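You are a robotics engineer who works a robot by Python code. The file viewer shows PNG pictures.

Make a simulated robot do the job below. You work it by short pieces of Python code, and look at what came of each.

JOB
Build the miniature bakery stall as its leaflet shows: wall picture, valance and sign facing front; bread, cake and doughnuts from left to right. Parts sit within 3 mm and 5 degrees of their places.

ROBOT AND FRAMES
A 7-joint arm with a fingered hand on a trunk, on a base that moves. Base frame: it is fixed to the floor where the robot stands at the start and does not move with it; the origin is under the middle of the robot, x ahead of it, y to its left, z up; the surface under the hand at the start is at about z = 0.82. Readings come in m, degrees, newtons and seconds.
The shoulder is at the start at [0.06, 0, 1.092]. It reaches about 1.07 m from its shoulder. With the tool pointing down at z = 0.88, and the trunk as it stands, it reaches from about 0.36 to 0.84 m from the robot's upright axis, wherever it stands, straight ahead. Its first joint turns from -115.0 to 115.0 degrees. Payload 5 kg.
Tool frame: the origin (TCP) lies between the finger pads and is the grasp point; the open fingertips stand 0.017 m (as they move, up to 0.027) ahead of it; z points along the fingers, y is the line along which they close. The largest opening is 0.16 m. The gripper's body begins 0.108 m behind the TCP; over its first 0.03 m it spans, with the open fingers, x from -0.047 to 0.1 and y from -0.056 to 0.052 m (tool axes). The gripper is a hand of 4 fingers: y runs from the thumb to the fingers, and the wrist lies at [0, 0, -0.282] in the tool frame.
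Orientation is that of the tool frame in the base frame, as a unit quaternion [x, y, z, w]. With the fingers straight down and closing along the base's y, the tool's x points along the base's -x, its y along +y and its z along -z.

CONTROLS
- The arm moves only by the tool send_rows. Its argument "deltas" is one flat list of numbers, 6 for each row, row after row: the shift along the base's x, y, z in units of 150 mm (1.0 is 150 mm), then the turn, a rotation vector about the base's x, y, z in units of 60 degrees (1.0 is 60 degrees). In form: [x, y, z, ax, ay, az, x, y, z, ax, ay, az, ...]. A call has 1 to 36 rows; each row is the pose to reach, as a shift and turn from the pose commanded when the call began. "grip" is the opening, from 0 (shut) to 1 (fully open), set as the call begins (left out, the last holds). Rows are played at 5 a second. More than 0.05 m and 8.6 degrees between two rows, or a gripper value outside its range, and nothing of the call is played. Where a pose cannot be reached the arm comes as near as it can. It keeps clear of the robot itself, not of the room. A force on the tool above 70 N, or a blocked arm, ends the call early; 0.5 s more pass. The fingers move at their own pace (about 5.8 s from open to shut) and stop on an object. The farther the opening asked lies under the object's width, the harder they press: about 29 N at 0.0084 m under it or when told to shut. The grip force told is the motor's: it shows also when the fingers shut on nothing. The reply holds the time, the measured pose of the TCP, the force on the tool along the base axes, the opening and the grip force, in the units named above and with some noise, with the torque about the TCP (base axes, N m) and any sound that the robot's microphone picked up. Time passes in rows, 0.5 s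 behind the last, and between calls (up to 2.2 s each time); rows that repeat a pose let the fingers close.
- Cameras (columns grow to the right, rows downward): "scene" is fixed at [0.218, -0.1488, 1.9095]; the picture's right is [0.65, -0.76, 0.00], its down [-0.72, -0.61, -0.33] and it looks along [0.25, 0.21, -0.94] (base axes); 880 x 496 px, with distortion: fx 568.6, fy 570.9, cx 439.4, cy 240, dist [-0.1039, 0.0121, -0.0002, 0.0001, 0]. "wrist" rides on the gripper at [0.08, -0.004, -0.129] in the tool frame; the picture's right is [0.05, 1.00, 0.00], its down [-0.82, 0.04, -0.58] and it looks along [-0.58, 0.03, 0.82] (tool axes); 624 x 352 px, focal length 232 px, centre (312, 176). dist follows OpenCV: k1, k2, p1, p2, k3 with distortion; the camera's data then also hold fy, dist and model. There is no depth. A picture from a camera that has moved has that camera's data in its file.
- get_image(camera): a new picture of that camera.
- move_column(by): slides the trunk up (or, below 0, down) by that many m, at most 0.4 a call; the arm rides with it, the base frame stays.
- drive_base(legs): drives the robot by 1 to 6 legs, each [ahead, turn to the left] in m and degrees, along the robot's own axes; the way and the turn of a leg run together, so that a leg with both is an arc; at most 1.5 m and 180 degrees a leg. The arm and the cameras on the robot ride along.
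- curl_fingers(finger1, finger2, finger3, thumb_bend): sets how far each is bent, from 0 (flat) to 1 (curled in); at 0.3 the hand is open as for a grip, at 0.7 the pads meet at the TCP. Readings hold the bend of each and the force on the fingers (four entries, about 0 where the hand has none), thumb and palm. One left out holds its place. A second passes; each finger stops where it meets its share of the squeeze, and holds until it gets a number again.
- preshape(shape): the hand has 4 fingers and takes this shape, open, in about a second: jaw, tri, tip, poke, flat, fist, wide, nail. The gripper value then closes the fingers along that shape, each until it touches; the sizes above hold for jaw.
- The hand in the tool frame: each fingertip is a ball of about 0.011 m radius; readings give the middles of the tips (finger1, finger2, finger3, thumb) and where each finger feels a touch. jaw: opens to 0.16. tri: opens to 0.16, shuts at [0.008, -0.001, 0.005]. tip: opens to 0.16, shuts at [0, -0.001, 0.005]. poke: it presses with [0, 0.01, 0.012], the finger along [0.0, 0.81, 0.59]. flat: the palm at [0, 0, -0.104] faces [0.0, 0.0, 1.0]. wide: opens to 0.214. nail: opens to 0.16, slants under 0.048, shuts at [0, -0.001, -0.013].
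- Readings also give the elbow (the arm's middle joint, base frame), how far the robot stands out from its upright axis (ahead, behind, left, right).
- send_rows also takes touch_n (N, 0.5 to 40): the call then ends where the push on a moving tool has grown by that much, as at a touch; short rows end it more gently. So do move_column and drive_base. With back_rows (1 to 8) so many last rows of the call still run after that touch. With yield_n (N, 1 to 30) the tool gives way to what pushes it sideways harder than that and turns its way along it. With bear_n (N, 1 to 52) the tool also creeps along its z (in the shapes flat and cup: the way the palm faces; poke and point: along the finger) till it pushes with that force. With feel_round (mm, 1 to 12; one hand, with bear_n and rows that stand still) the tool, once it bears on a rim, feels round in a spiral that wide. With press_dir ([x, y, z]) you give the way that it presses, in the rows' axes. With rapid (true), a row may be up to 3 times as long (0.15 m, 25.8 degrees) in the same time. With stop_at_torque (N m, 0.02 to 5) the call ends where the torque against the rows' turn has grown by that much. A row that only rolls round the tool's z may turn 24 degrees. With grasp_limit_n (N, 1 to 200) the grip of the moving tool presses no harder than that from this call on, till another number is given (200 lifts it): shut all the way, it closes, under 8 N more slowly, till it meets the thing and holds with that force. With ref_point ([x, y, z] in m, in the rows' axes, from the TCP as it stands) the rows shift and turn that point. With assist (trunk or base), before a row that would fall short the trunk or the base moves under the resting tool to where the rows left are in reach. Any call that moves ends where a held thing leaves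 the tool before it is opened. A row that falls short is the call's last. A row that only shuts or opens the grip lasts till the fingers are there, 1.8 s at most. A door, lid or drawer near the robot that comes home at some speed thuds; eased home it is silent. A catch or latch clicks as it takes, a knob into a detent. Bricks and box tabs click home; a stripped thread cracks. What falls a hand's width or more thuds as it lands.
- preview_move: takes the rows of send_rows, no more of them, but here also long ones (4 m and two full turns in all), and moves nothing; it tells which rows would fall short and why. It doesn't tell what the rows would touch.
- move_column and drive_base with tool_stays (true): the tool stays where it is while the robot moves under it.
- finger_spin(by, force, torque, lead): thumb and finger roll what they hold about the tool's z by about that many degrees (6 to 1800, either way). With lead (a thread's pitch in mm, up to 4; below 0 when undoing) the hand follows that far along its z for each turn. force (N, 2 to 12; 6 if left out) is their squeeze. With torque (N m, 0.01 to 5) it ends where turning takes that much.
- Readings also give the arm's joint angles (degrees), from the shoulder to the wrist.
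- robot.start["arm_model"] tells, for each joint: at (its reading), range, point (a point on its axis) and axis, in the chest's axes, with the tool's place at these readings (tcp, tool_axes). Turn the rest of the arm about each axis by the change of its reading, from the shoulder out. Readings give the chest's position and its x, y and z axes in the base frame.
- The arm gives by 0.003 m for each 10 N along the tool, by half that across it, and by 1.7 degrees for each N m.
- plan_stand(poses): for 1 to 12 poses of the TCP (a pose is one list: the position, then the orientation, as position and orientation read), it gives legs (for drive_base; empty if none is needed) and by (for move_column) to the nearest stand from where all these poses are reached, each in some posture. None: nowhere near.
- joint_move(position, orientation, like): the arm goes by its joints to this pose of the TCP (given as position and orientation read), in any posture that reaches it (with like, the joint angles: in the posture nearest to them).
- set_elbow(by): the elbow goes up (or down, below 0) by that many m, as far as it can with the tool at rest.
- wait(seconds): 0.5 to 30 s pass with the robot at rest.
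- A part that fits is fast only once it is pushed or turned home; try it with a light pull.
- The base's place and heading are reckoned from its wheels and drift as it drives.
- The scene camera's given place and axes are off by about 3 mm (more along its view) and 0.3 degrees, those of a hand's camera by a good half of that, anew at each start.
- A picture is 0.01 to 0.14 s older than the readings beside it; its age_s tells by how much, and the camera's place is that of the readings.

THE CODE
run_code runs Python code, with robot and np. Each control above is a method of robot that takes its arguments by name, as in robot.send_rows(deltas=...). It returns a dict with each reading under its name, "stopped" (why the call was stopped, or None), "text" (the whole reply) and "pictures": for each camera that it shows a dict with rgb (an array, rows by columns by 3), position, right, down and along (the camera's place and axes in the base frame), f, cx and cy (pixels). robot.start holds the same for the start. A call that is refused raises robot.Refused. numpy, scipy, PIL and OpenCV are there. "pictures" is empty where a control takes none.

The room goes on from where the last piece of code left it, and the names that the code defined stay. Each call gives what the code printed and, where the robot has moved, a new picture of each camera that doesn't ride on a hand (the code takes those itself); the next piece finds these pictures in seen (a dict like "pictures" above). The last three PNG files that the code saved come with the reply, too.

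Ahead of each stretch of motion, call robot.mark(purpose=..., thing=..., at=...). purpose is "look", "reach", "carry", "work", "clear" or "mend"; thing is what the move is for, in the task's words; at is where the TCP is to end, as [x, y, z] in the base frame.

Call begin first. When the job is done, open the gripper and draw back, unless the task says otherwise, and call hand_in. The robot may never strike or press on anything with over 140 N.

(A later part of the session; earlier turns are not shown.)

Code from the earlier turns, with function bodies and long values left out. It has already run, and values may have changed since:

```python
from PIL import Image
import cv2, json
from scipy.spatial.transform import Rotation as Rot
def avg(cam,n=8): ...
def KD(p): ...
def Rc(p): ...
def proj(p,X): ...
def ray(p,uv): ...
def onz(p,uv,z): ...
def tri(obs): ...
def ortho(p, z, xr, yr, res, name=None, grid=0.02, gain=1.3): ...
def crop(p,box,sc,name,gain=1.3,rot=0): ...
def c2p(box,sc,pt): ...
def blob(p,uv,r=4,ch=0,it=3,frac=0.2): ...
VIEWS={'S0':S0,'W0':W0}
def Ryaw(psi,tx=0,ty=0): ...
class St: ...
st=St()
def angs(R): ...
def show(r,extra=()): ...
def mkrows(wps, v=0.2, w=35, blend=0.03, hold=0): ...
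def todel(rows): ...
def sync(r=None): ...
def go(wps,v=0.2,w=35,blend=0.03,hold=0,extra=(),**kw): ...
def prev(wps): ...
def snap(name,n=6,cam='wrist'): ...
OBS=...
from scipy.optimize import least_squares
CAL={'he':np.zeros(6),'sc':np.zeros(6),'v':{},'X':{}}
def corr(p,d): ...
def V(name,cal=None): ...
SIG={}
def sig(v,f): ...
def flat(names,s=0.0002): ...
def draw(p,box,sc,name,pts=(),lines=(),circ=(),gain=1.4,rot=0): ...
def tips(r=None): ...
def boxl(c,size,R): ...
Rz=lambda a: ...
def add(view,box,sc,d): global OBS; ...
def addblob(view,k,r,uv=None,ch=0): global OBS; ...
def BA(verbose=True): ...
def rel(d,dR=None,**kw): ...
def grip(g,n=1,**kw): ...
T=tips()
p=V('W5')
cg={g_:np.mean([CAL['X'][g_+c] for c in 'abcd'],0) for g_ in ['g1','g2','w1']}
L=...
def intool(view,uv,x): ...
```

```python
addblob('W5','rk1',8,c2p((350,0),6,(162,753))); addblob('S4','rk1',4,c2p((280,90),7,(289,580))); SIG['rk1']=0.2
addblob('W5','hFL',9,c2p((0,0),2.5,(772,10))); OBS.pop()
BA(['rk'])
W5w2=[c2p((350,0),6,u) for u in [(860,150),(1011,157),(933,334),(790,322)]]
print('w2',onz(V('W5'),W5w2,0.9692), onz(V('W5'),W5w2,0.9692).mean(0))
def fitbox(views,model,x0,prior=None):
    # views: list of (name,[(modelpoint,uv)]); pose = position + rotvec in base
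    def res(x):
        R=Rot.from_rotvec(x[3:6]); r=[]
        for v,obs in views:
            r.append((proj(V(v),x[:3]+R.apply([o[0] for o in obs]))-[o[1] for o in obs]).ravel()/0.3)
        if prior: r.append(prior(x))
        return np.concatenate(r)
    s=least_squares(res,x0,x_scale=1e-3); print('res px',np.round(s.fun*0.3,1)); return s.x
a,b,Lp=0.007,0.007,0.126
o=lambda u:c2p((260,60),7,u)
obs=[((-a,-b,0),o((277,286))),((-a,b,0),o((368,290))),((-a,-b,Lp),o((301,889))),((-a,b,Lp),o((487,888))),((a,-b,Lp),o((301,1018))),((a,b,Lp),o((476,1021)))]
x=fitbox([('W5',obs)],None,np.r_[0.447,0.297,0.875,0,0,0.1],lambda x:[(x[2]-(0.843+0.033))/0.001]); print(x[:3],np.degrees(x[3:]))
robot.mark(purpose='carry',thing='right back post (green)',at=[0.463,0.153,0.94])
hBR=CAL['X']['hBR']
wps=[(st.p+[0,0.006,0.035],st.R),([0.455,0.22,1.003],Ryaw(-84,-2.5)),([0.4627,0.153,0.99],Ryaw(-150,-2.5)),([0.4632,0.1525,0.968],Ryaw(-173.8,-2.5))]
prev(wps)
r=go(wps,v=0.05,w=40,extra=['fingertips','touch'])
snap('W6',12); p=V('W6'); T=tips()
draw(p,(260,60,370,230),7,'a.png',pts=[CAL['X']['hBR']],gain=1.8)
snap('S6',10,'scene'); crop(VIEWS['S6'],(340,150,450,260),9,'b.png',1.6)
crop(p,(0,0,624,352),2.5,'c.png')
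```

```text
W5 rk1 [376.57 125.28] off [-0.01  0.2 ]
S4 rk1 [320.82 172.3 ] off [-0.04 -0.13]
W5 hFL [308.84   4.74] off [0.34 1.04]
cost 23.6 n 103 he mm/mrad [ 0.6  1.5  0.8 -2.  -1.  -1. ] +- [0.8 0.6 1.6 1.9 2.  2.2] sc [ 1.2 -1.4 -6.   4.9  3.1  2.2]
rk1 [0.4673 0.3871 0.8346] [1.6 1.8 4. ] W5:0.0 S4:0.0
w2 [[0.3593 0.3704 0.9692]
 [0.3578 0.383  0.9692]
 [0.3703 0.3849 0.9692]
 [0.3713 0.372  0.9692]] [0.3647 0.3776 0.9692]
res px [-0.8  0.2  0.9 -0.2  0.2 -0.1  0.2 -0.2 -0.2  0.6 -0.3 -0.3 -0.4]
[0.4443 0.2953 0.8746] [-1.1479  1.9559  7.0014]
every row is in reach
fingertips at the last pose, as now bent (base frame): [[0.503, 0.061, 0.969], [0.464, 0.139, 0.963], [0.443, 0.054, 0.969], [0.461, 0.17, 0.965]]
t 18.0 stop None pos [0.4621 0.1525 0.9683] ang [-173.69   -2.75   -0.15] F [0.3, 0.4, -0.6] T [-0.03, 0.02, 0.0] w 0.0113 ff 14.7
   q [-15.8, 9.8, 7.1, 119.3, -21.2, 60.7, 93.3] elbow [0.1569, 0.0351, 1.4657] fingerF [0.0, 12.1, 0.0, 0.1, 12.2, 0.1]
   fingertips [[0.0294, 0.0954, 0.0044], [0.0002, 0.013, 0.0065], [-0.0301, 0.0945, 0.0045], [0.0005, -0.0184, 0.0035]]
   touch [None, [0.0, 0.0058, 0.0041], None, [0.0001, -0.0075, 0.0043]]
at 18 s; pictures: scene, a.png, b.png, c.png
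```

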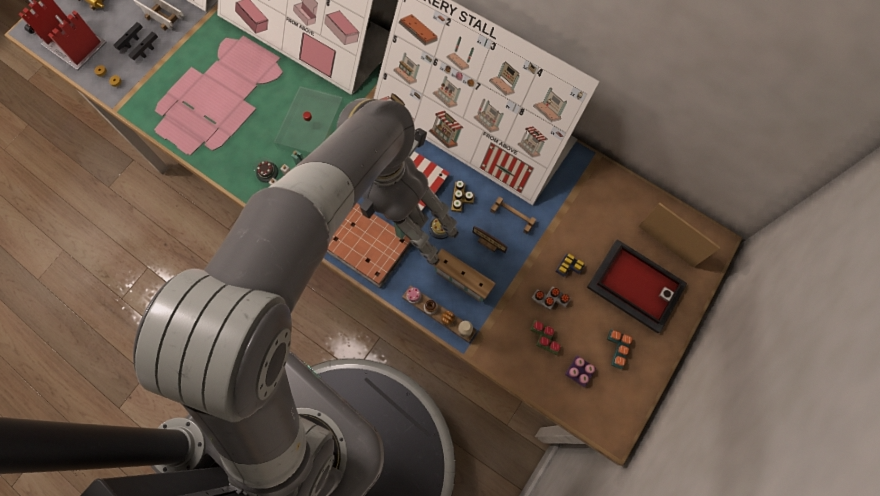

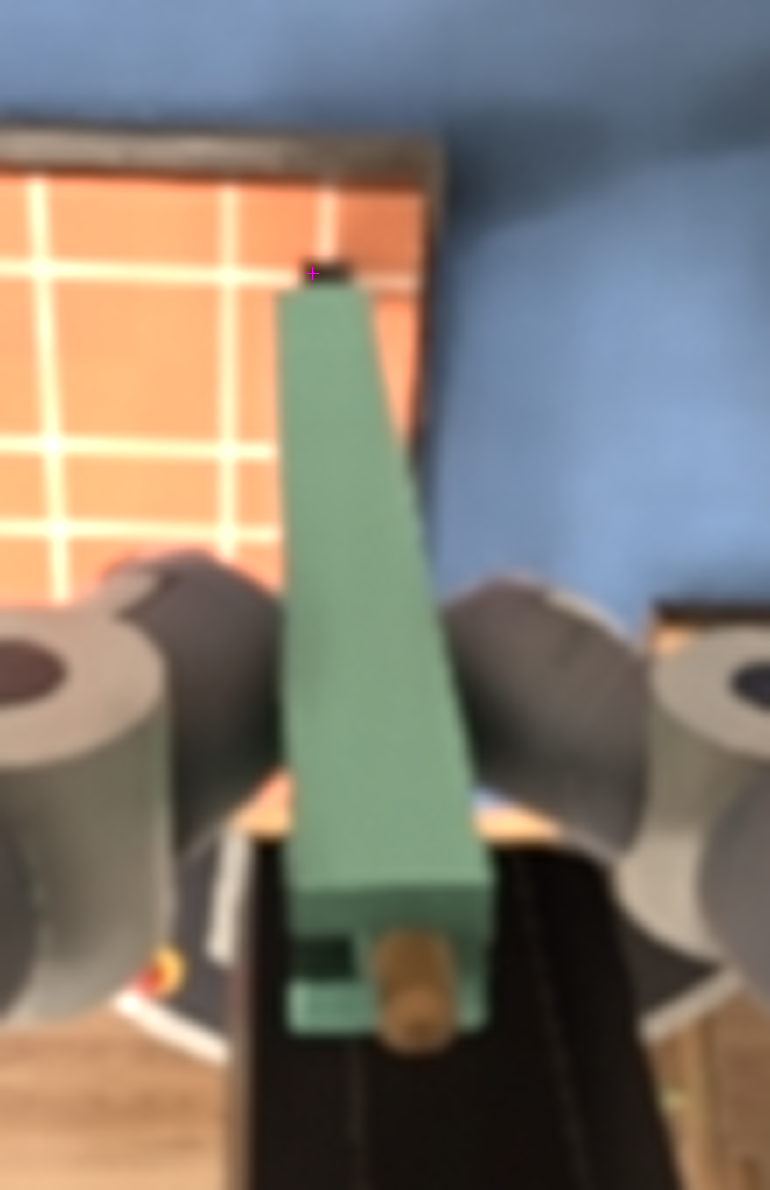

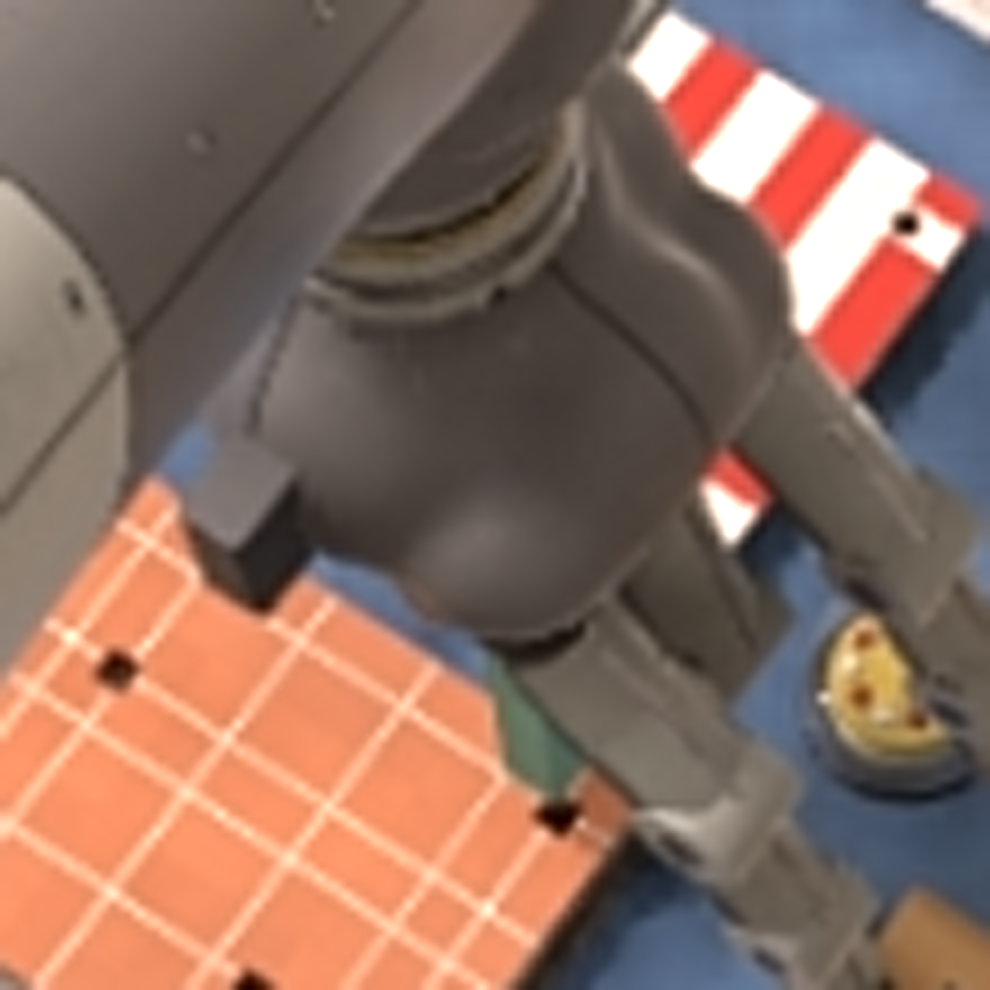

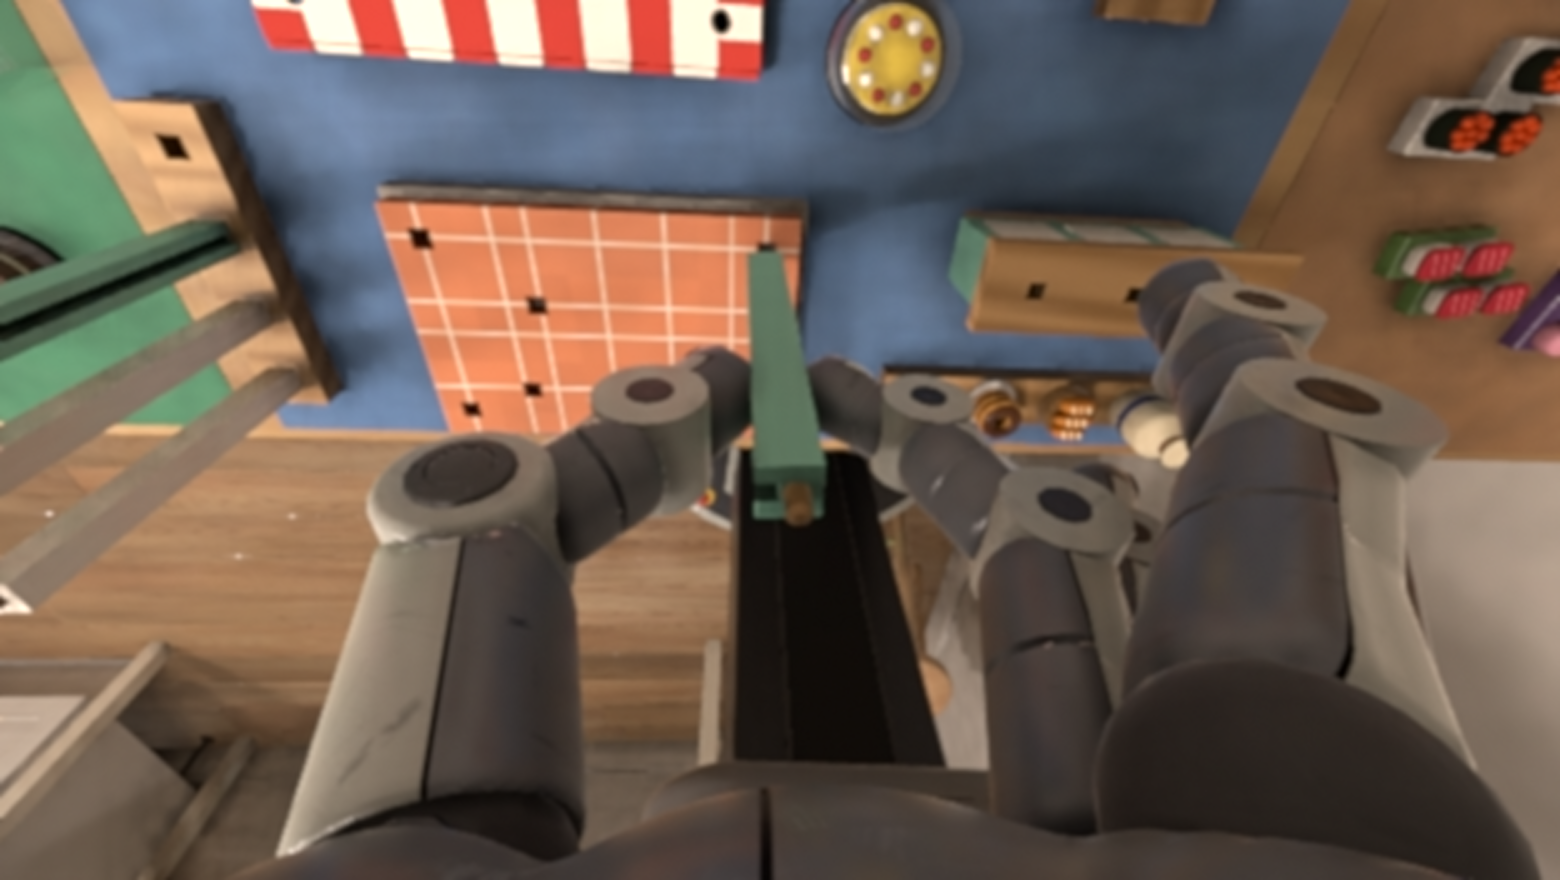

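```python
f25=lambda u:c2p((0,0),2.5,u)
for k,r,u in [('hBL',8,(420,238)),('hS',7,(537,305)),('hCL',6,(533,389)),('hFL',6,(472,409)),('rk1',10,(173,146)),('aFR',7,(722,21))]: addblob('W6',k,r,f25(u))
add('W6',(260,60),7,{'hBR':(325,281)}); SIG[('W6','hBR')]=0.4
BA(['h','rk','a','g2'])
print({k:np.round(v*1e3,1) for k,v in CAL['v'].items()})
for g_ in ['g1','g2','w1']: print(g_,np.mean([CAL['X'][g_+c] for c in 'abcd'],0))
crop(VIEWS['W6'],(30,25,160,175),8,'a.png',1.8)
crop(VIEWS['W5'],(355,0,435,145),8,'b.png',1.8)
```

```text
W6 hBL [167.77  95.05] off [0.07 0.15]
W6 hS [214.26 121.86] off [-0.24  0.16]
W6 hCL [212.75 155.49] off [-0.15  0.19]
W6 hFL [188.3  163.31] off [-0.2   0.01]
W6 rk1 [68.63 58.19] off [-0.27  0.09]
W6 aFR [287.93   8.17] off [-0.57  0.07]
cost 26.2 n 117 he mm/mrad [-0.2  1.5 -0.5 -1.8 -1.5 -0.5] +- [0.5 0.6 0.9 1.7 1.7 2.1] sc [ 1.5 -1.2 -8.8  4.2  3.3  2.6]
aBL [0.6073 0.3333 0.8434] [0.8 0.5 1.4] S0:0.0 W0:0.3 W2:0.2
aFL [0.5248 0.3232 0.8427] [0.6 0.4 1.5] S0:0.1 W0:0.1 W1:0.0
aFR [0.5397 0.1797 0.8425] [0.4 0.4 1.2] S0:0.1 W0:0.2 W1:0.2 W5:0.1 W6:0.1
g2a [0.4264 0.3742 0.9698] [0.5 0.4 1.2] W1:0.1 W0:0.5 W2:0.2
g2b [0.4247 0.3888 0.9697] [0.5 0.4 1.2] W1:0.2 W0:0.3 W2:0.1
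g2c [0.4394 0.3901 0.9696] [0.6 0.4 1.2] W1:0.2 W0:0.3 W2:0.0
g2d [0.441  0.3759 0.9696] [0.6 0.4 1.2] W1:0.2 W0:0.2 W2:0.2
hBL [0.4464 0.2955 0.8445] [0.3 0.3 1.1] S0:0.1 W0:0.1 W1:0.1 W2:0.1 W6:0.0
hBR [0.462  0.152  0.8445] [0.4 0.4 1.1] S0:0.0 W0:0.1 W1:0.0 W2:0.1 W5:0.1 W6:0.5
hCL [0.378  0.2558 0.8445] [0.3 0.3 1.1] S0:0.1 W5:0.0 W6:0.0
hCR [0.3867 0.1761 0.8445] [0.4 0.4 1.1] S0:0.0 W0:0.1 W5:0.1
hFL [0.3626 0.2864 0.8445] [0.4 0.4 1.1] S0:0.0 W6:0.0
hS [0.4231 0.2506 0.8445] [0.3 0.3 1.1] S0:0.0 W0:0.1 W1:0.0 W2:0.0 W5:0.1 W6:0.1
rk1 [0.4664 0.3858 0.8364] [0.4 0.6 1.2] W5:0.0 S4:0.0 W6:0.0
{'W0': array([-0.1,  0.2,  0.2, -0.7,  0.2,  0.4]), 'W1': array([ 0.2, -0.2, -0. , -0. ,  0.3, -0.1]), 'W2': array([-0.1,  0.4, -0.2, -0.3, -0.4, -1.3]), 'W5': array([ 0. , -0.3,  0. ,  0.7,  0. ,  0.5]), 'W6': array([-0.1, -0. , -0. ,  0.1, -0.3,  0.2])}
g1 [0.4668 0.3858 0.9697]
g2 [0.4329 0.3823 0.9696]
w1 [0.3985 0.3788 0.9696]
at 18 s; pictures: a.png, b.png
```

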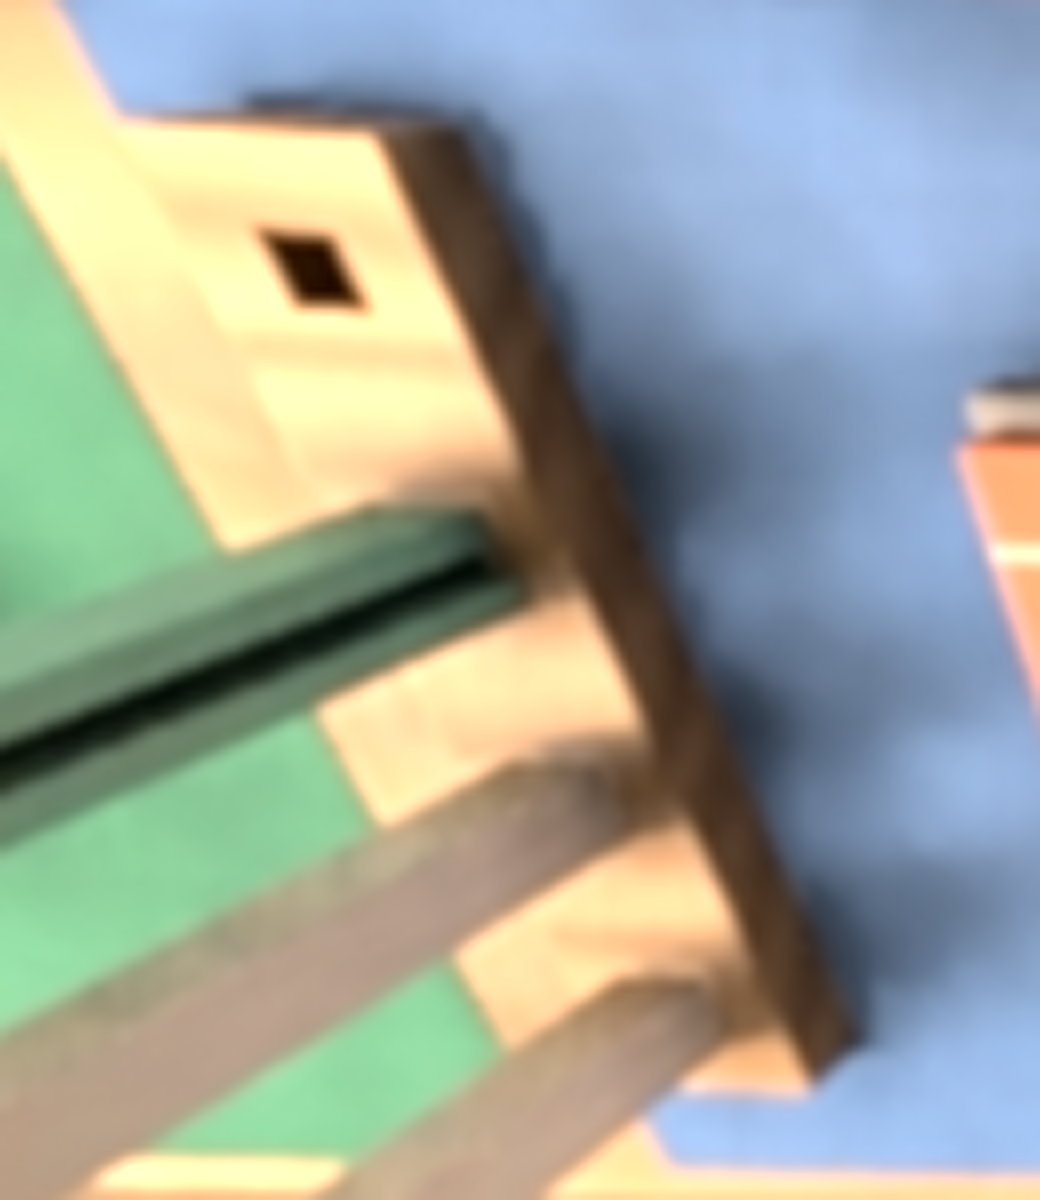

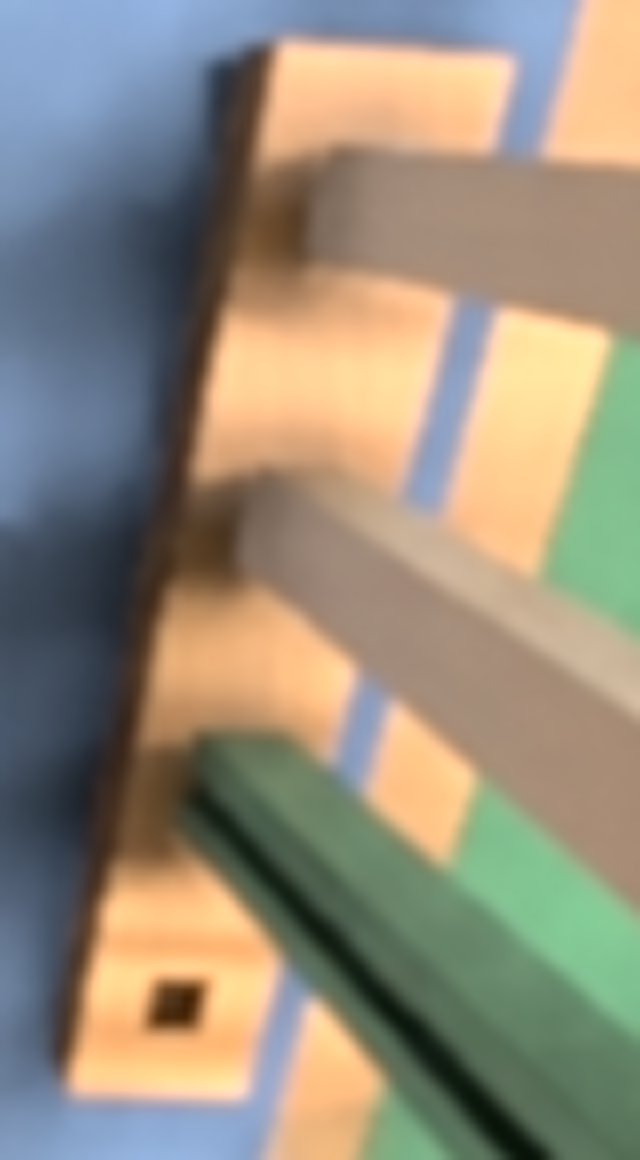

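```python
print(tri([(V('W5'),c2p((355,0),8,(198,735))),(V('W6'),c2p((30,25),8,(530,600)))]))
print(tri([(V('W5'),c2p((355,0),8,(172,825))),(V('W6'),c2p((30,25),8,(478,512)))]))
print(onz(V('W6'),[c2p((30,25),8,u) for u in [(256,228),(335,230),(371,311),(294,307)]],0.8364))
def fitpost(view,us,zb,Lp=0.130,a=0.00725,b=0.007,box=(260,60),sc=7):
    o=lambda u:c2p(box,sc,u); R=Rot.from_quat(VIEWS[view]['quat']); psi=angs(R)[0]
    M=[(-a,-b,0),(-a,b,0),(-a,-b,Lp),(-a,b,Lp),(a,-b,Lp),(a,b,Lp)]
    obs=[(Rz(psi).apply(m),o(u)) for m,u in zip(M,us) if u]
    t=VIEWS[view]['tcp']
    x=fitbox([(view,obs)],None,np.r_[t[:2],zb,0,0,0],lambda x:[(x[2]-zb)/0.0005,x[5]/0.02])
    Rp=Rot.from_rotvec(x[3:]); print('bottom',x[:3],'tilt',np.degrees(x[3:]),'peg tip',x[:3]+Rp.apply([0,0,-0.012]),'at pinch',x[:3]+Rp.apply([0,0,t[2]-0.0045-x[2]]),'tcp',t)
    return x
us=[(277,289),(369,292),(293,888),(490,886),(294,1026),(482,1026)]
for zb0 in (0.8365,0.8395):
    x=fitpost('W6',us,zb0+0.9683-0.9356,0.9697-zb0)
```

```text
(array([0.4272, 0.376 , 0.8355]), [array([-0.2, -0.2]), array([-0.5, -0.2])])
(array([0.4394, 0.3757, 0.8382]), [array([0., 0.]), array([0.1, 0. ])])
[[0.4702 0.3904 0.8364]
 [0.4713 0.3815 0.8364]
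 [0.4624 0.3809 0.8364]
 [0.4615 0.3897 0.8364]]
res px [-0.5  0.1  0.6 -0.2  0.8 -0.2 -0.4 -0.4  0.6  0.6 -1.1  0.1  0.3  0.4]
bottom [0.4618 0.153  0.8696] tilt [ 0.791  -0.4078  1.3964] peg tip [0.4619 0.1532 0.8576] at pinch [0.4612 0.1517 0.9638] tcp [0.4621 0.1525 0.9683]
res px [-0.6  0.2  0.7 -0.2  0.8 -0.2 -0.3 -0.3  0.6  0.5 -1.1 -0.   0.3  0.4]
bottom [0.4628 0.1532 0.8727] tilt [ 0.8969 -0.8231  1.3954] peg tip [0.463  0.1534 0.8607] at pinch [0.4615 0.1518 0.9638] tcp [0.4621 0.1525 0.9683]
at 18 s; pictures: none, as the robot has not moved
```

```python
def rv(x=0,y=0,z=0): return Rot.from_rotvec(np.radians([x,y,z]))
Rn=rv(-0.8,0.4,-0.8)*st.R; p1=st.p+[0.0008,0.0003,-0.007]
r=go([(p1,Rn),([p1[0],p1[1],0.9415],Rn)],v=0.015,touch_n=3,extra=['fingertips','touch'])
snap('W7',8); p=V('W7')
draw(p,(260,60,370,230),7,'a.png',pts=[CAL['X']['hBR']],lines=boxl(CAL['X']['hBR']+[0,0,.0665],[.0145,.014,.133],Rz(6.2)),gain=1.5)
snap('S7',6,'scene'); crop(VIEWS['S7'],(340,150,450,260),9,'b.png',1.6)
```

```text
t 20.3 stop stopped in row 9: the force on the tool changed by as much as was asked; the commanded pose now lies on the row's line, as far along as the tool got pos [0.4631 0.153  0.9519] ang [-174.71   -2.96   -0.48] F [-0.1, -0.2, 2.6] T [-0.02, 0.0, -0.02] w 0.0114 ff 15.2
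   q [-16.2, 11.7, 7.0, 119.7, -21.1, 58.7, 95.6] elbow [0.1708, 0.0384, 1.4629] fingerF [0.2, 12.8, 0.1, 0.0, 13.1, 0.1]
   fingertips [[0.0294, 0.0954, 0.0044], [0.0002, 0.013, 0.0065], [-0.0301, 0.0945, 0.0045], [0.0005, -0.0184, 0.0035]]
   touch [None, [0.0, 0.0065, 0.0053], None, [0.0001, -0.007, 0.0039]]
t: 20.3
position: [0.4631, 0.153, 0.9519]
orientation: [0.999, 0.046, -0.003, 0.026]
force: [-0.1, -0.2, 2.6]
wrist_torque: [-0.02, 0.0, -0.02]
gripper_width: 0.0114
finger_force: 15.2
shape: tip
bend: [0.27, 0.69, 0.27, 0.66]
finger forces: [0.2, 12.8, 0.1, 0.0, 13.1, 0.1]
fingertips: [[0.0294, 0.0954, 0.0044], [0.0002, 0.013, 0.0065], [-0.0301, 0.0945, 0.0045], [0.0005, -0.0184, 0.0035]]
touch: [-, [0.0, 0.0065, 0.0053], -, [0.0001, -0.007, 0.0039]]
joint angles: [-16.2, 11.7, 7.0, 119.7, -21.1, 58.7, 95.6]
elbow: [0.1708, 0.0384, 1.4629]
joints allow a turn about the tool's z of: [80.0, -300.0]
trunk travel left (down, up): [-0.701, 0.289]
robot x, y, heading: [0.002, 0.0006, -0.1]
stands out: [0.571, 0.302, 0.345, 0.345]
chest position: [0.0005, 0.0006, 1.0938]
chest axes: [[1.0, 0.0, 0.0], [0.0, 1.0, -0.0001], [0.0, 0.0001, 1.0]]
stopped in row 9: the force on the tool changed by as much as was asked; the commanded pose now lies on the row's line, as far along as the tool got
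at 20 s; pictures: scene, a.png, b.png
```

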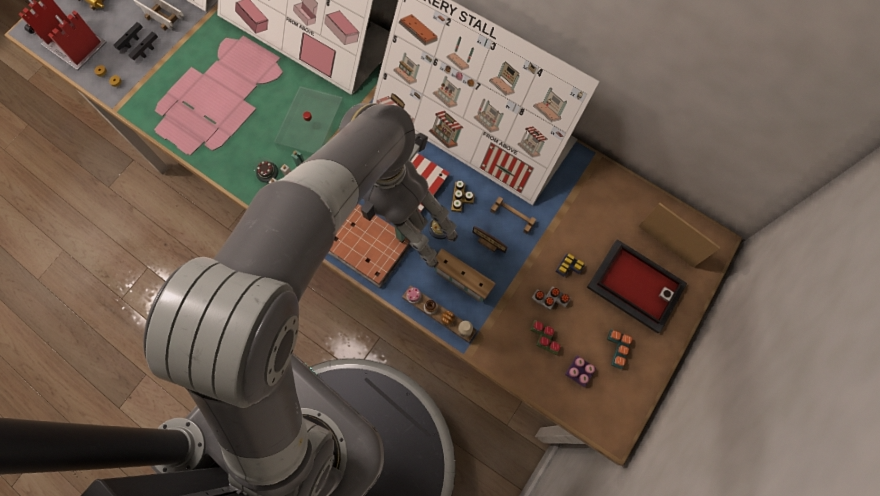

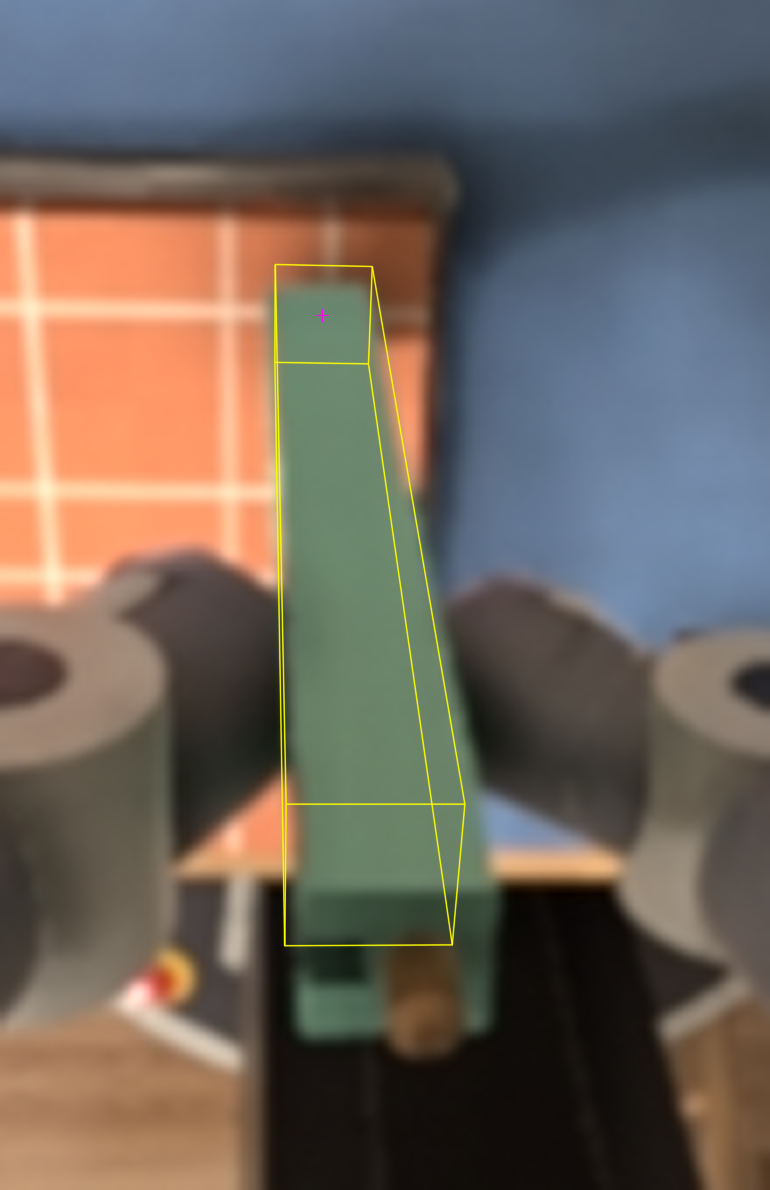

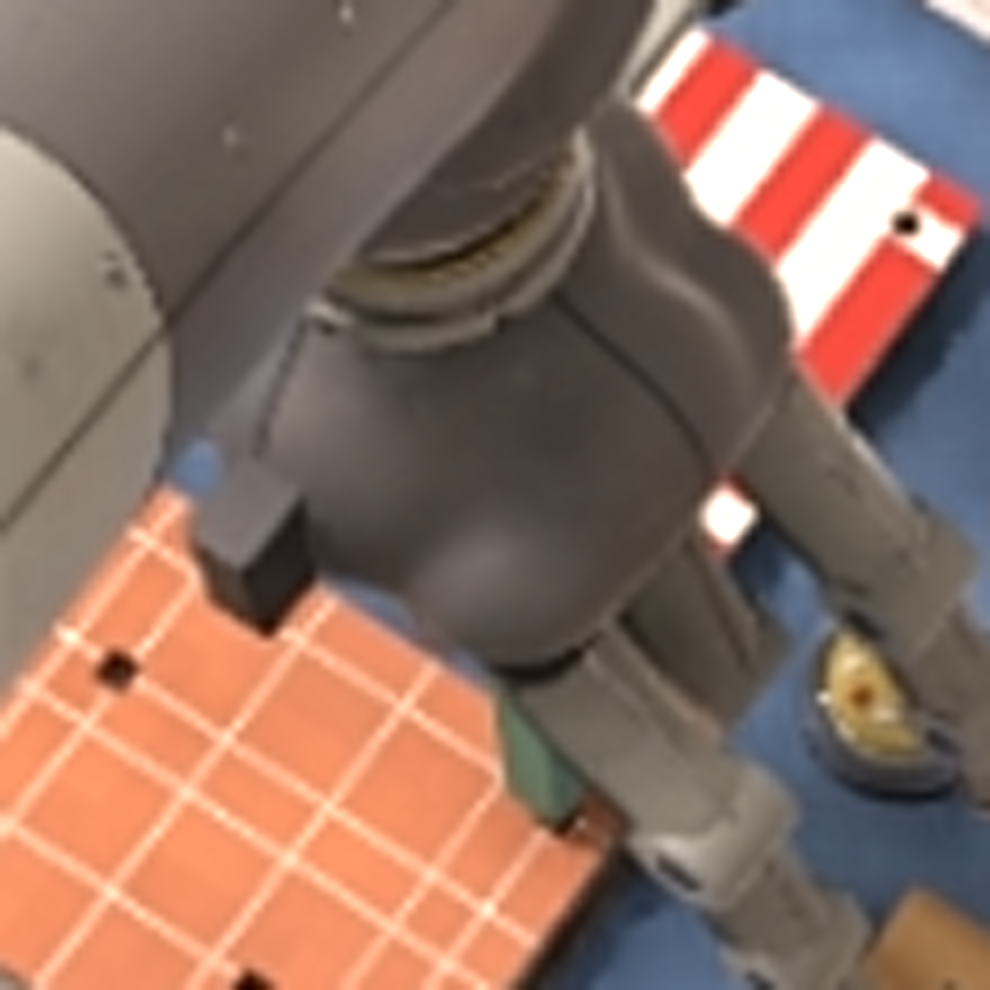

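```python
X=CAL['X']; d=X['hBL']-X['hBR']; KA=np.degrees(np.arctan2(-d[0],d[1])); d2=X['hBL']-X['hFL']
print(KA,np.linalg.norm(d),np.degrees(np.arctan2(d2[1],d2[0])),np.linalg.norm(d2))
KO=(X['hBR']+X['hFL'])/2
K2B=lambda k:KO+Rz(KA).apply(np.array(k,float)); B2K=lambda b:Rz(-KA).apply(np.array(b)-KO)
for k in X:
    if k[0]=='h': print(k,B2K(X[k]))
def kortho(p,z=0,xr=(-0.07,0.07),yr=(-0.1,0.1),res=0.0002,fr=None):
    xs=np.arange(xr[1],xr[0],-res); ys=np.arange(yr[1],yr[0],-res); Y,X_=np.meshgrid(ys,xs)
    uv=proj(p,(fr or K2B)(np.c_[X_.ravel(),Y.ravel(),np.full(Y.size,z)])).reshape(*Y.shape,2).astype(np.float32)
    return cv2.remap(p['rgbf'],uv[...,0],uv[...,1],cv2.INTER_CUBIC)
sv=lambda a,n,g=1.3:Image.fromarray(np.clip(a*g,0,255).astype(np.uint8)).save(n)
sv(np.vstack([np.hstack([kortho(V(v),res=.00025) for v in vs]) for vs in (['W5','W6'],['W7','S0'])]),'a.png')
```

```text
6.201381988408867 0.14440574411943 6.207271935702334 0.08430419690680666
hBL [ 0.0422  0.0722 -0.    ]
hBR [ 0.0422 -0.0722 -0.    ]
hCL [-0.0301  0.0401 -0.    ]
hCR [-0.0301 -0.0401 -0.    ]
hFL [-0.0422  0.0722  0.    ]
hS [0.0141 0.0301 0.    ]
at 20 s; pictures: a.png
```

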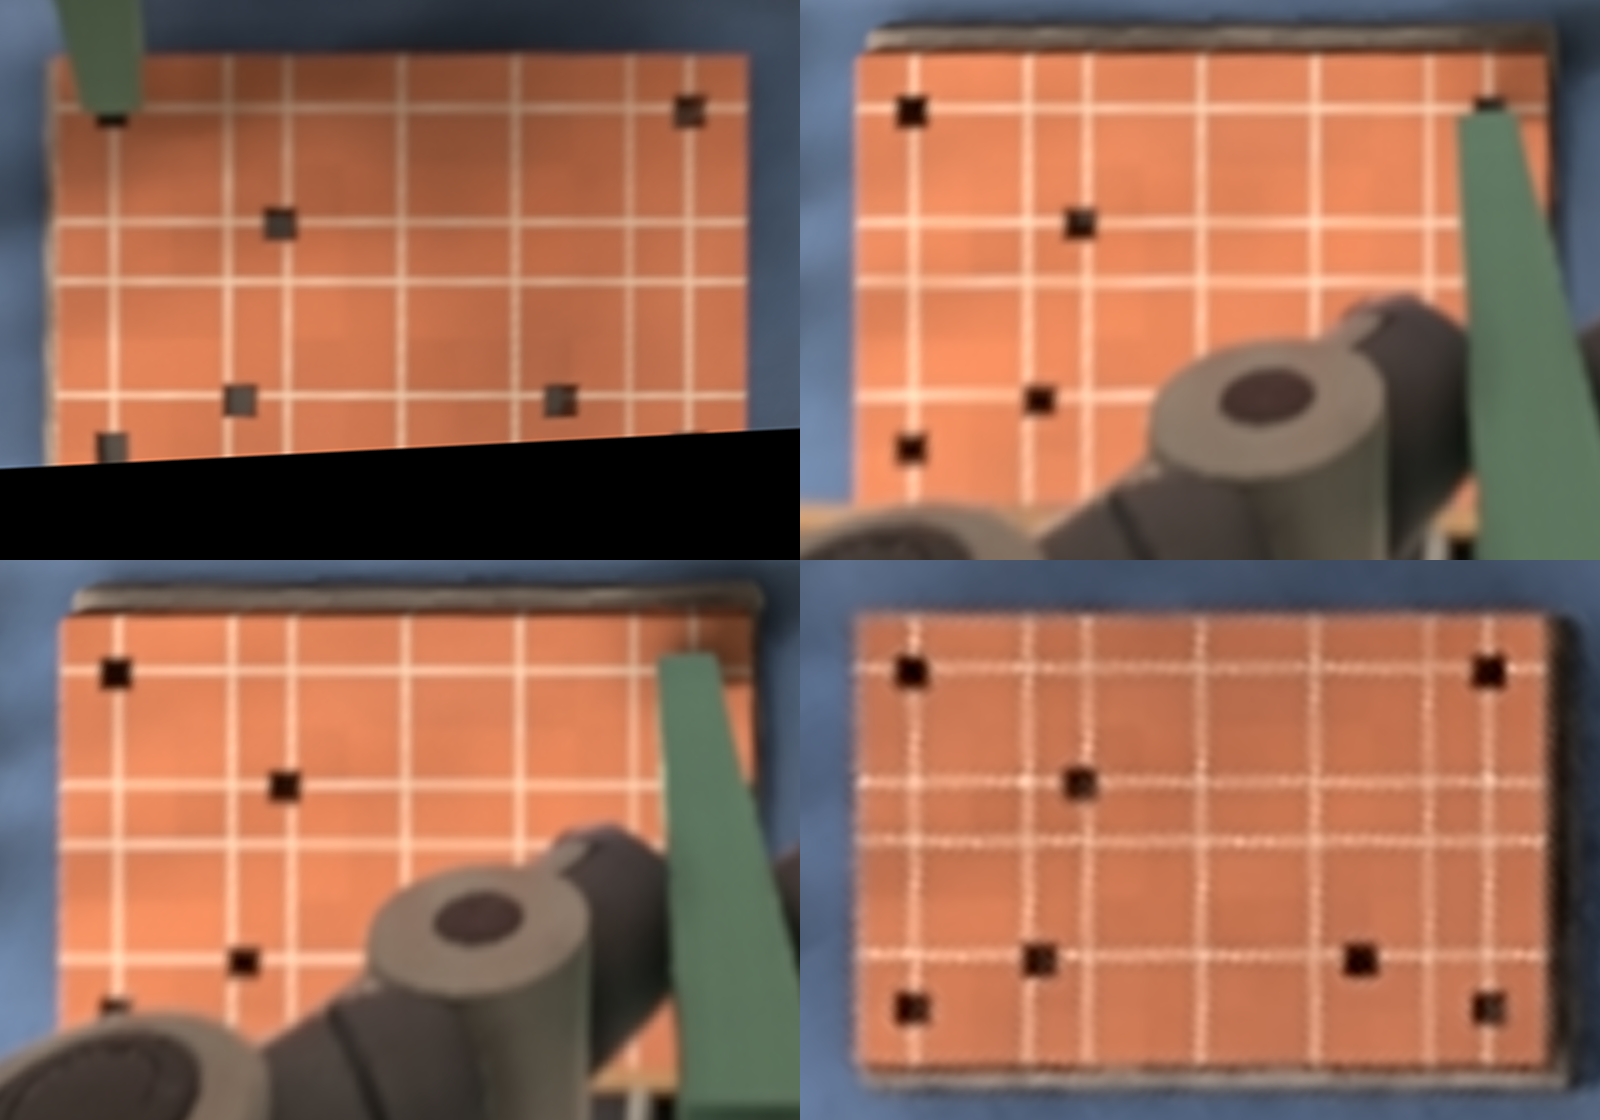

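```python
RES=0.00025
TPL=cv2.GaussianBlur(kortho(V('S0'),res=RES),(0,0),2.5)
TP=[(u,v) for u in (112,228,287,402,515,629,689) for v in (109,222,282,397)]+[(112,449),(689,449),(240,400),(560,400)]
def hp(a):
    g=np.log(a[...,1]+a[...,2]+40); return (g-cv2.GaussianBlur(g,(0,0),14)).astype(np.float32)
def matches(p,s=14,h=26,th=0.85):
    A=hp(cv2.GaussianBlur(np.clip(kortho(p,res=RES),0,255),(0,0),2.5)); B=hp(np.clip(TPL,0,255)); out=[]
    for u,v in TP:
        c=cv2.matchTemplate(A[v-h-s:v+h+s+1,u-h-s:u+h+s+1],B[v-h:v+h+1,u-h:u+h+1],cv2.TM_CCOEFF_NORMED)
        _,m,_,(i,j)=cv2.minMaxLoc(c)
        if m>th and 0<i<2*s and 0<j<2*s:
            di=i-s+.5*(c[j,i-1]-c[j,i+1])/(c[j,i-1]-2*m+c[j,i+1]); dj=j-s+.5*(c[j-1,i]-c[j+1,i])/(c[j-1,i]-2*m+c[j+1,i])
            k=np.array([0.07-v*RES,0.1-u*RES,0]); out.append((k,k-[dj*RES,di*RES,0]))
    return np.array(out)
def reg(view,s=14):
    CAL['v'].pop(view,None); p=V(view); m=matches(p,s)
    if len(m)<2: print('no reg',len(m)); return
    X3=K2B(m[:,0]); uv=proj(p,K2B(m[:,1]))
    def res(x):
        c={'he':CAL['he'],'v':{view:x}}
        return np.r_[((proj(V(view,c),X3)-uv)/0.2).ravel(),x/np.r_[[.0005]*3,[.002]*3]]
    s_=least_squares(res,np.zeros(6),loss='soft_l1',x_scale=1e-3); CAL['v'][view]=s_.x
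    print('reg',view,len(m),'shift mm',np.round(np.median(m[:,1]-m[:,0],0)*1e3,2),'corr',np.round(s_.x*1e3,1),'rms',round(np.std(s_.fun[:-6])*.2,2))
def basecheck(view,s=20):
    m=matches(V(view),s)
    if len(m)<2: print('base not seen'); return
    a,b=m[:,0,:2],m[:,1,:2]; ac,bc=a-a.mean(0),b-b.mean(0); th=np.arctan2((ac[:,0]*bc[:,1]-ac[:,1]*bc[:,0]).sum(),(ac*bc).sum())
    t=b.mean(0)-Rz(np.degrees(th)).apply(np.r_[a.mean(0),0])[:2]
    print('base',view,len(m),'shift mm',np.round(t*1e3,2),'deg',round(np.degrees(th),2)); return t,np.degrees(th)
basecheck('S7'); reg('W7')
x=fitpost('W7',[(272,284),(370,286),(299,891),(497,890),(299,1031),(489,1029)],0.8365+0.9519-0.9356,0.133)
print('kit',B2K(x[:3]))
```

```text
base S7 23 shift mm [ 0.02 -0.01] deg -0.0
reg W7 21 shift mm [-0.75 -1.09  0.  ] corr [-0.9 -0.3 -0.1  1.6 -1.  -0.6] rms 0.16
res px [-0.1  0.1  0.2 -0.1  0.9 -0.  -0.4 -0.4  0.7  0.4 -1.2 -0.   0.5  0.4]
bottom [0.4627 0.1537 0.8537] tilt [ 0.9322 -0.4939  1.4836] peg tip [0.4628 0.1539 0.8417] at pinch [0.4619 0.1521 0.9474] tcp [0.4631 0.153  0.9519]
kit [ 0.043  -0.0706  0.0092]
at 20 s; pictures: none, as the robot has not moved
```

```python
def go(wps,v=0.2,w=35,blend=0.03,hold=0,extra=(),**kw):
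    rows=mkrows(wps,v,w,blend,hold)
    while rows:
        part,rows=rows[:36],rows[36:]
        r=robot.send_rows(deltas=todel(part),**kw); kw.pop('grip',None)
        show(r,extra)
        ln=[l for l in r['text'].split('\n') if l.split(':')[0] not in KNOWN and not l.startswith('stopped')]
        if ln: print('   ',ln)
        if r['stopped']:
            if "row's line" in r['stopped']:
                m=np.array(r['position']); pts=[(st.p,st.R)]+part; best=None
                for (a,Ra),(b,Rb) in zip(pts[:-1],pts[1:]):
                    t=np.clip((m-a)@(b-a)/max((b-a)@(b-a),1e-12),0,1); q=a+t*(b-a); e=np.linalg.norm(q-m)
                    if best is None or e<=best[0]: best=(e,q,Rot.from_rotvec((Rb*Ra.inv()).as_rotvec()*t)*Ra)
                st.p,st.R=best[1],best[2]
            else: sync(r)
            return r
        st.p,st.R=part[-1][0].copy(),part[-1][1]
    return r
KNOWN={'t','position','orientation','force','wrist_torque','gripper_width','finger_force','shape','bend','finger forces','fingertips','touch','joint angles','elbow',"joints allow a turn about the tool's z of",'trunk travel left (down, up)','robot x, y, heading','stands out','chest position','chest axes'}
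st.p=np.array([p1[0],p1[1],0.9519]); st.R=Rn
Rn=rv(-0.9,0.3,-0.6)*st.R
go([(st.p+[0,0,0.002],st.R),(st.p+[0,-0.0002,0.002],Rn)],v=0.015,w=3)
def look_post(name,hole):
    snap(name,8); reg(name); p=V(name)
    draw(p,(260,60,370,230),7,'a.png',pts=[hole],gain=1.5)
look_post('W8',X['hBR'])
```

```text
t 21.4 stop None pos [0.4622 0.1542 0.9526] ang [-175.15   -3.98   -0.86] F [0.2, 1.5, -0.3] T [0.01, -0.01, 0.0] w 0.0113 ff 15.0
   q [-16.8, 12.0, 6.9, 119.1, -22.3, 60.0, 96.6] elbow [0.1723, 0.0389, 1.4614] fingerF [0.0, 12.5, 0.0, 0.1, 13.0, 0.0]
reg W8 21 shift mm [-1.17  0.59  0.  ] corr [-0.  -0.5  0.4  2.3  1.3  0. ] rms 0.13
at 21 s; pictures: scene, a.png
```

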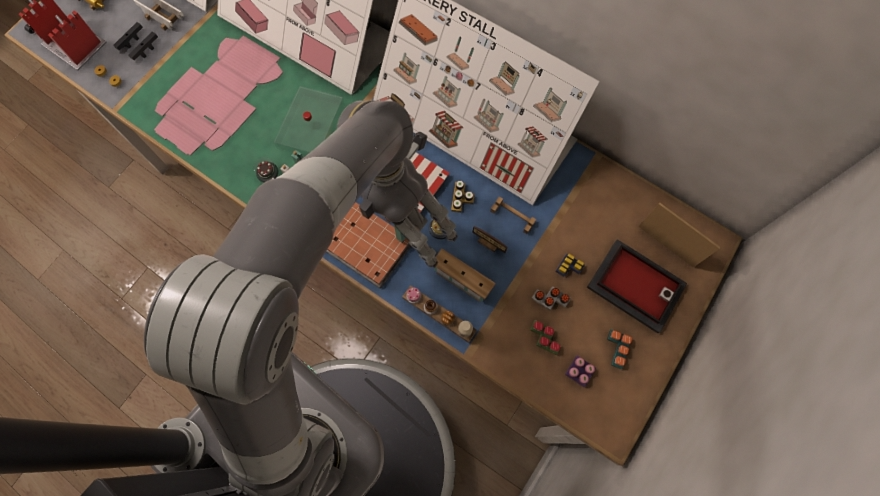

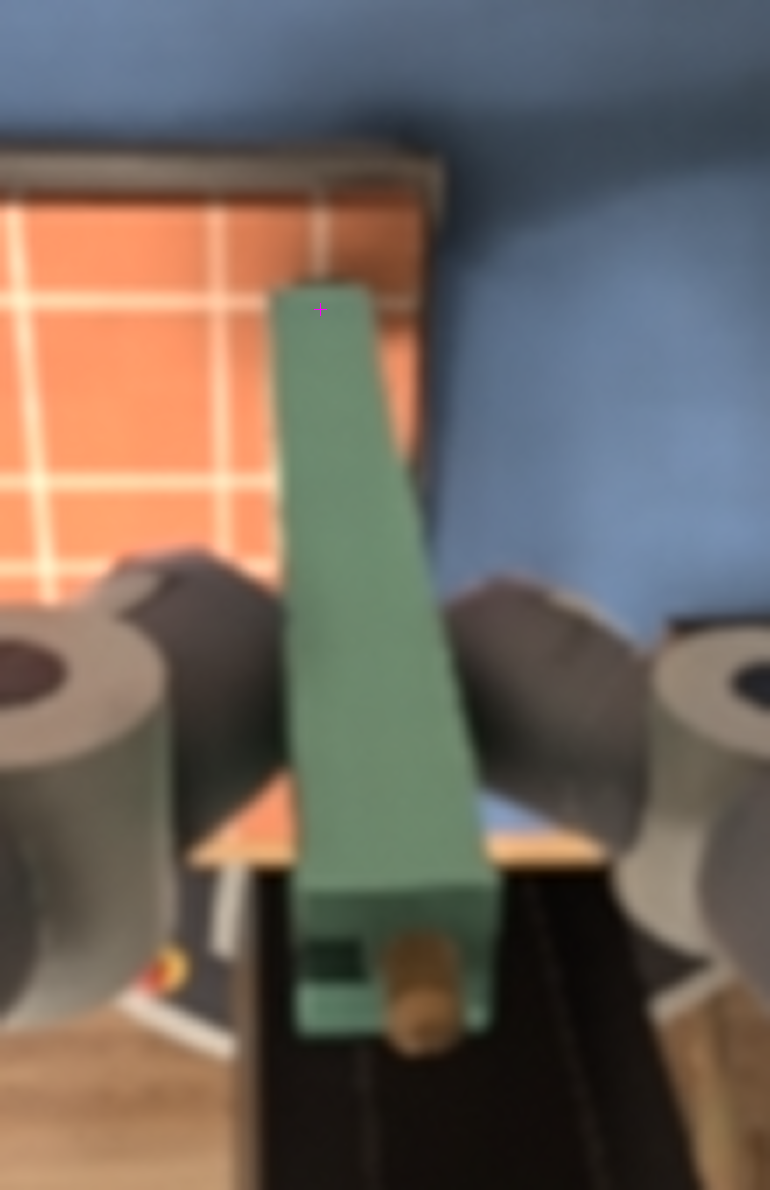

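```python
x=fitpost('W8',[(272,286),(370,288),(299,889),(497,887),(299,1029),(489,1026)],0.8365+0.9530-0.9356,0.133)
e=X['hBR']-x[:3]; print('kit',B2K(x[:3]),e)
if np.linalg.norm(e[:2])<0.0012:
    r=go([([st.p[0]+e[0]*.5,st.p[1]+e[1]*.5,0.941],st.R)],v=0.012,touch_n=3)
    look_post('W9',X['hBR'])
```

```text
res px [-0.1  0.1  0.2 -0.1  0.9 -0.  -0.5 -0.3  0.8  0.3 -1.3  0.   0.6  0.4]
bottom [0.4615 0.1523 0.855 ] tilt [-0.1576 -0.0482  1.6091] peg tip [0.4615 0.1523 0.843 ] at pinch [0.4614 0.1526 0.9481] tcp [0.4622 0.1542 0.9526]
kit [ 0.0416 -0.0718  0.0104] [ 0.0006 -0.0003 -0.0105]
t 23.7 stop stopped in row 7: the force on the tool changed by as much as was asked; the commanded pose now lies on the row's line, as far along as the tool got pos [0.4644 0.1514 0.9415] ang [-175.15   -3.98   -0.86] F [-0.4, -0.4, 0.9] T [0.01, 0.0, 0.0] w 0.0114 ff 15.2
   q [-16.8, 13.1, 6.7, 119.6, -22.0, 58.0, 97.4] elbow [0.1795, 0.0414, 1.461] fingerF [0.1, 13.3, 0.0, 0.1, 13.5, 0.0]
reg W9 20 shift mm [-0.18 -0.08  0.  ] corr [-0.2 -0.1  0.1  0.7  0.3 -0.5] rms 0.15
at 24 s; pictures: scene, a.png
```

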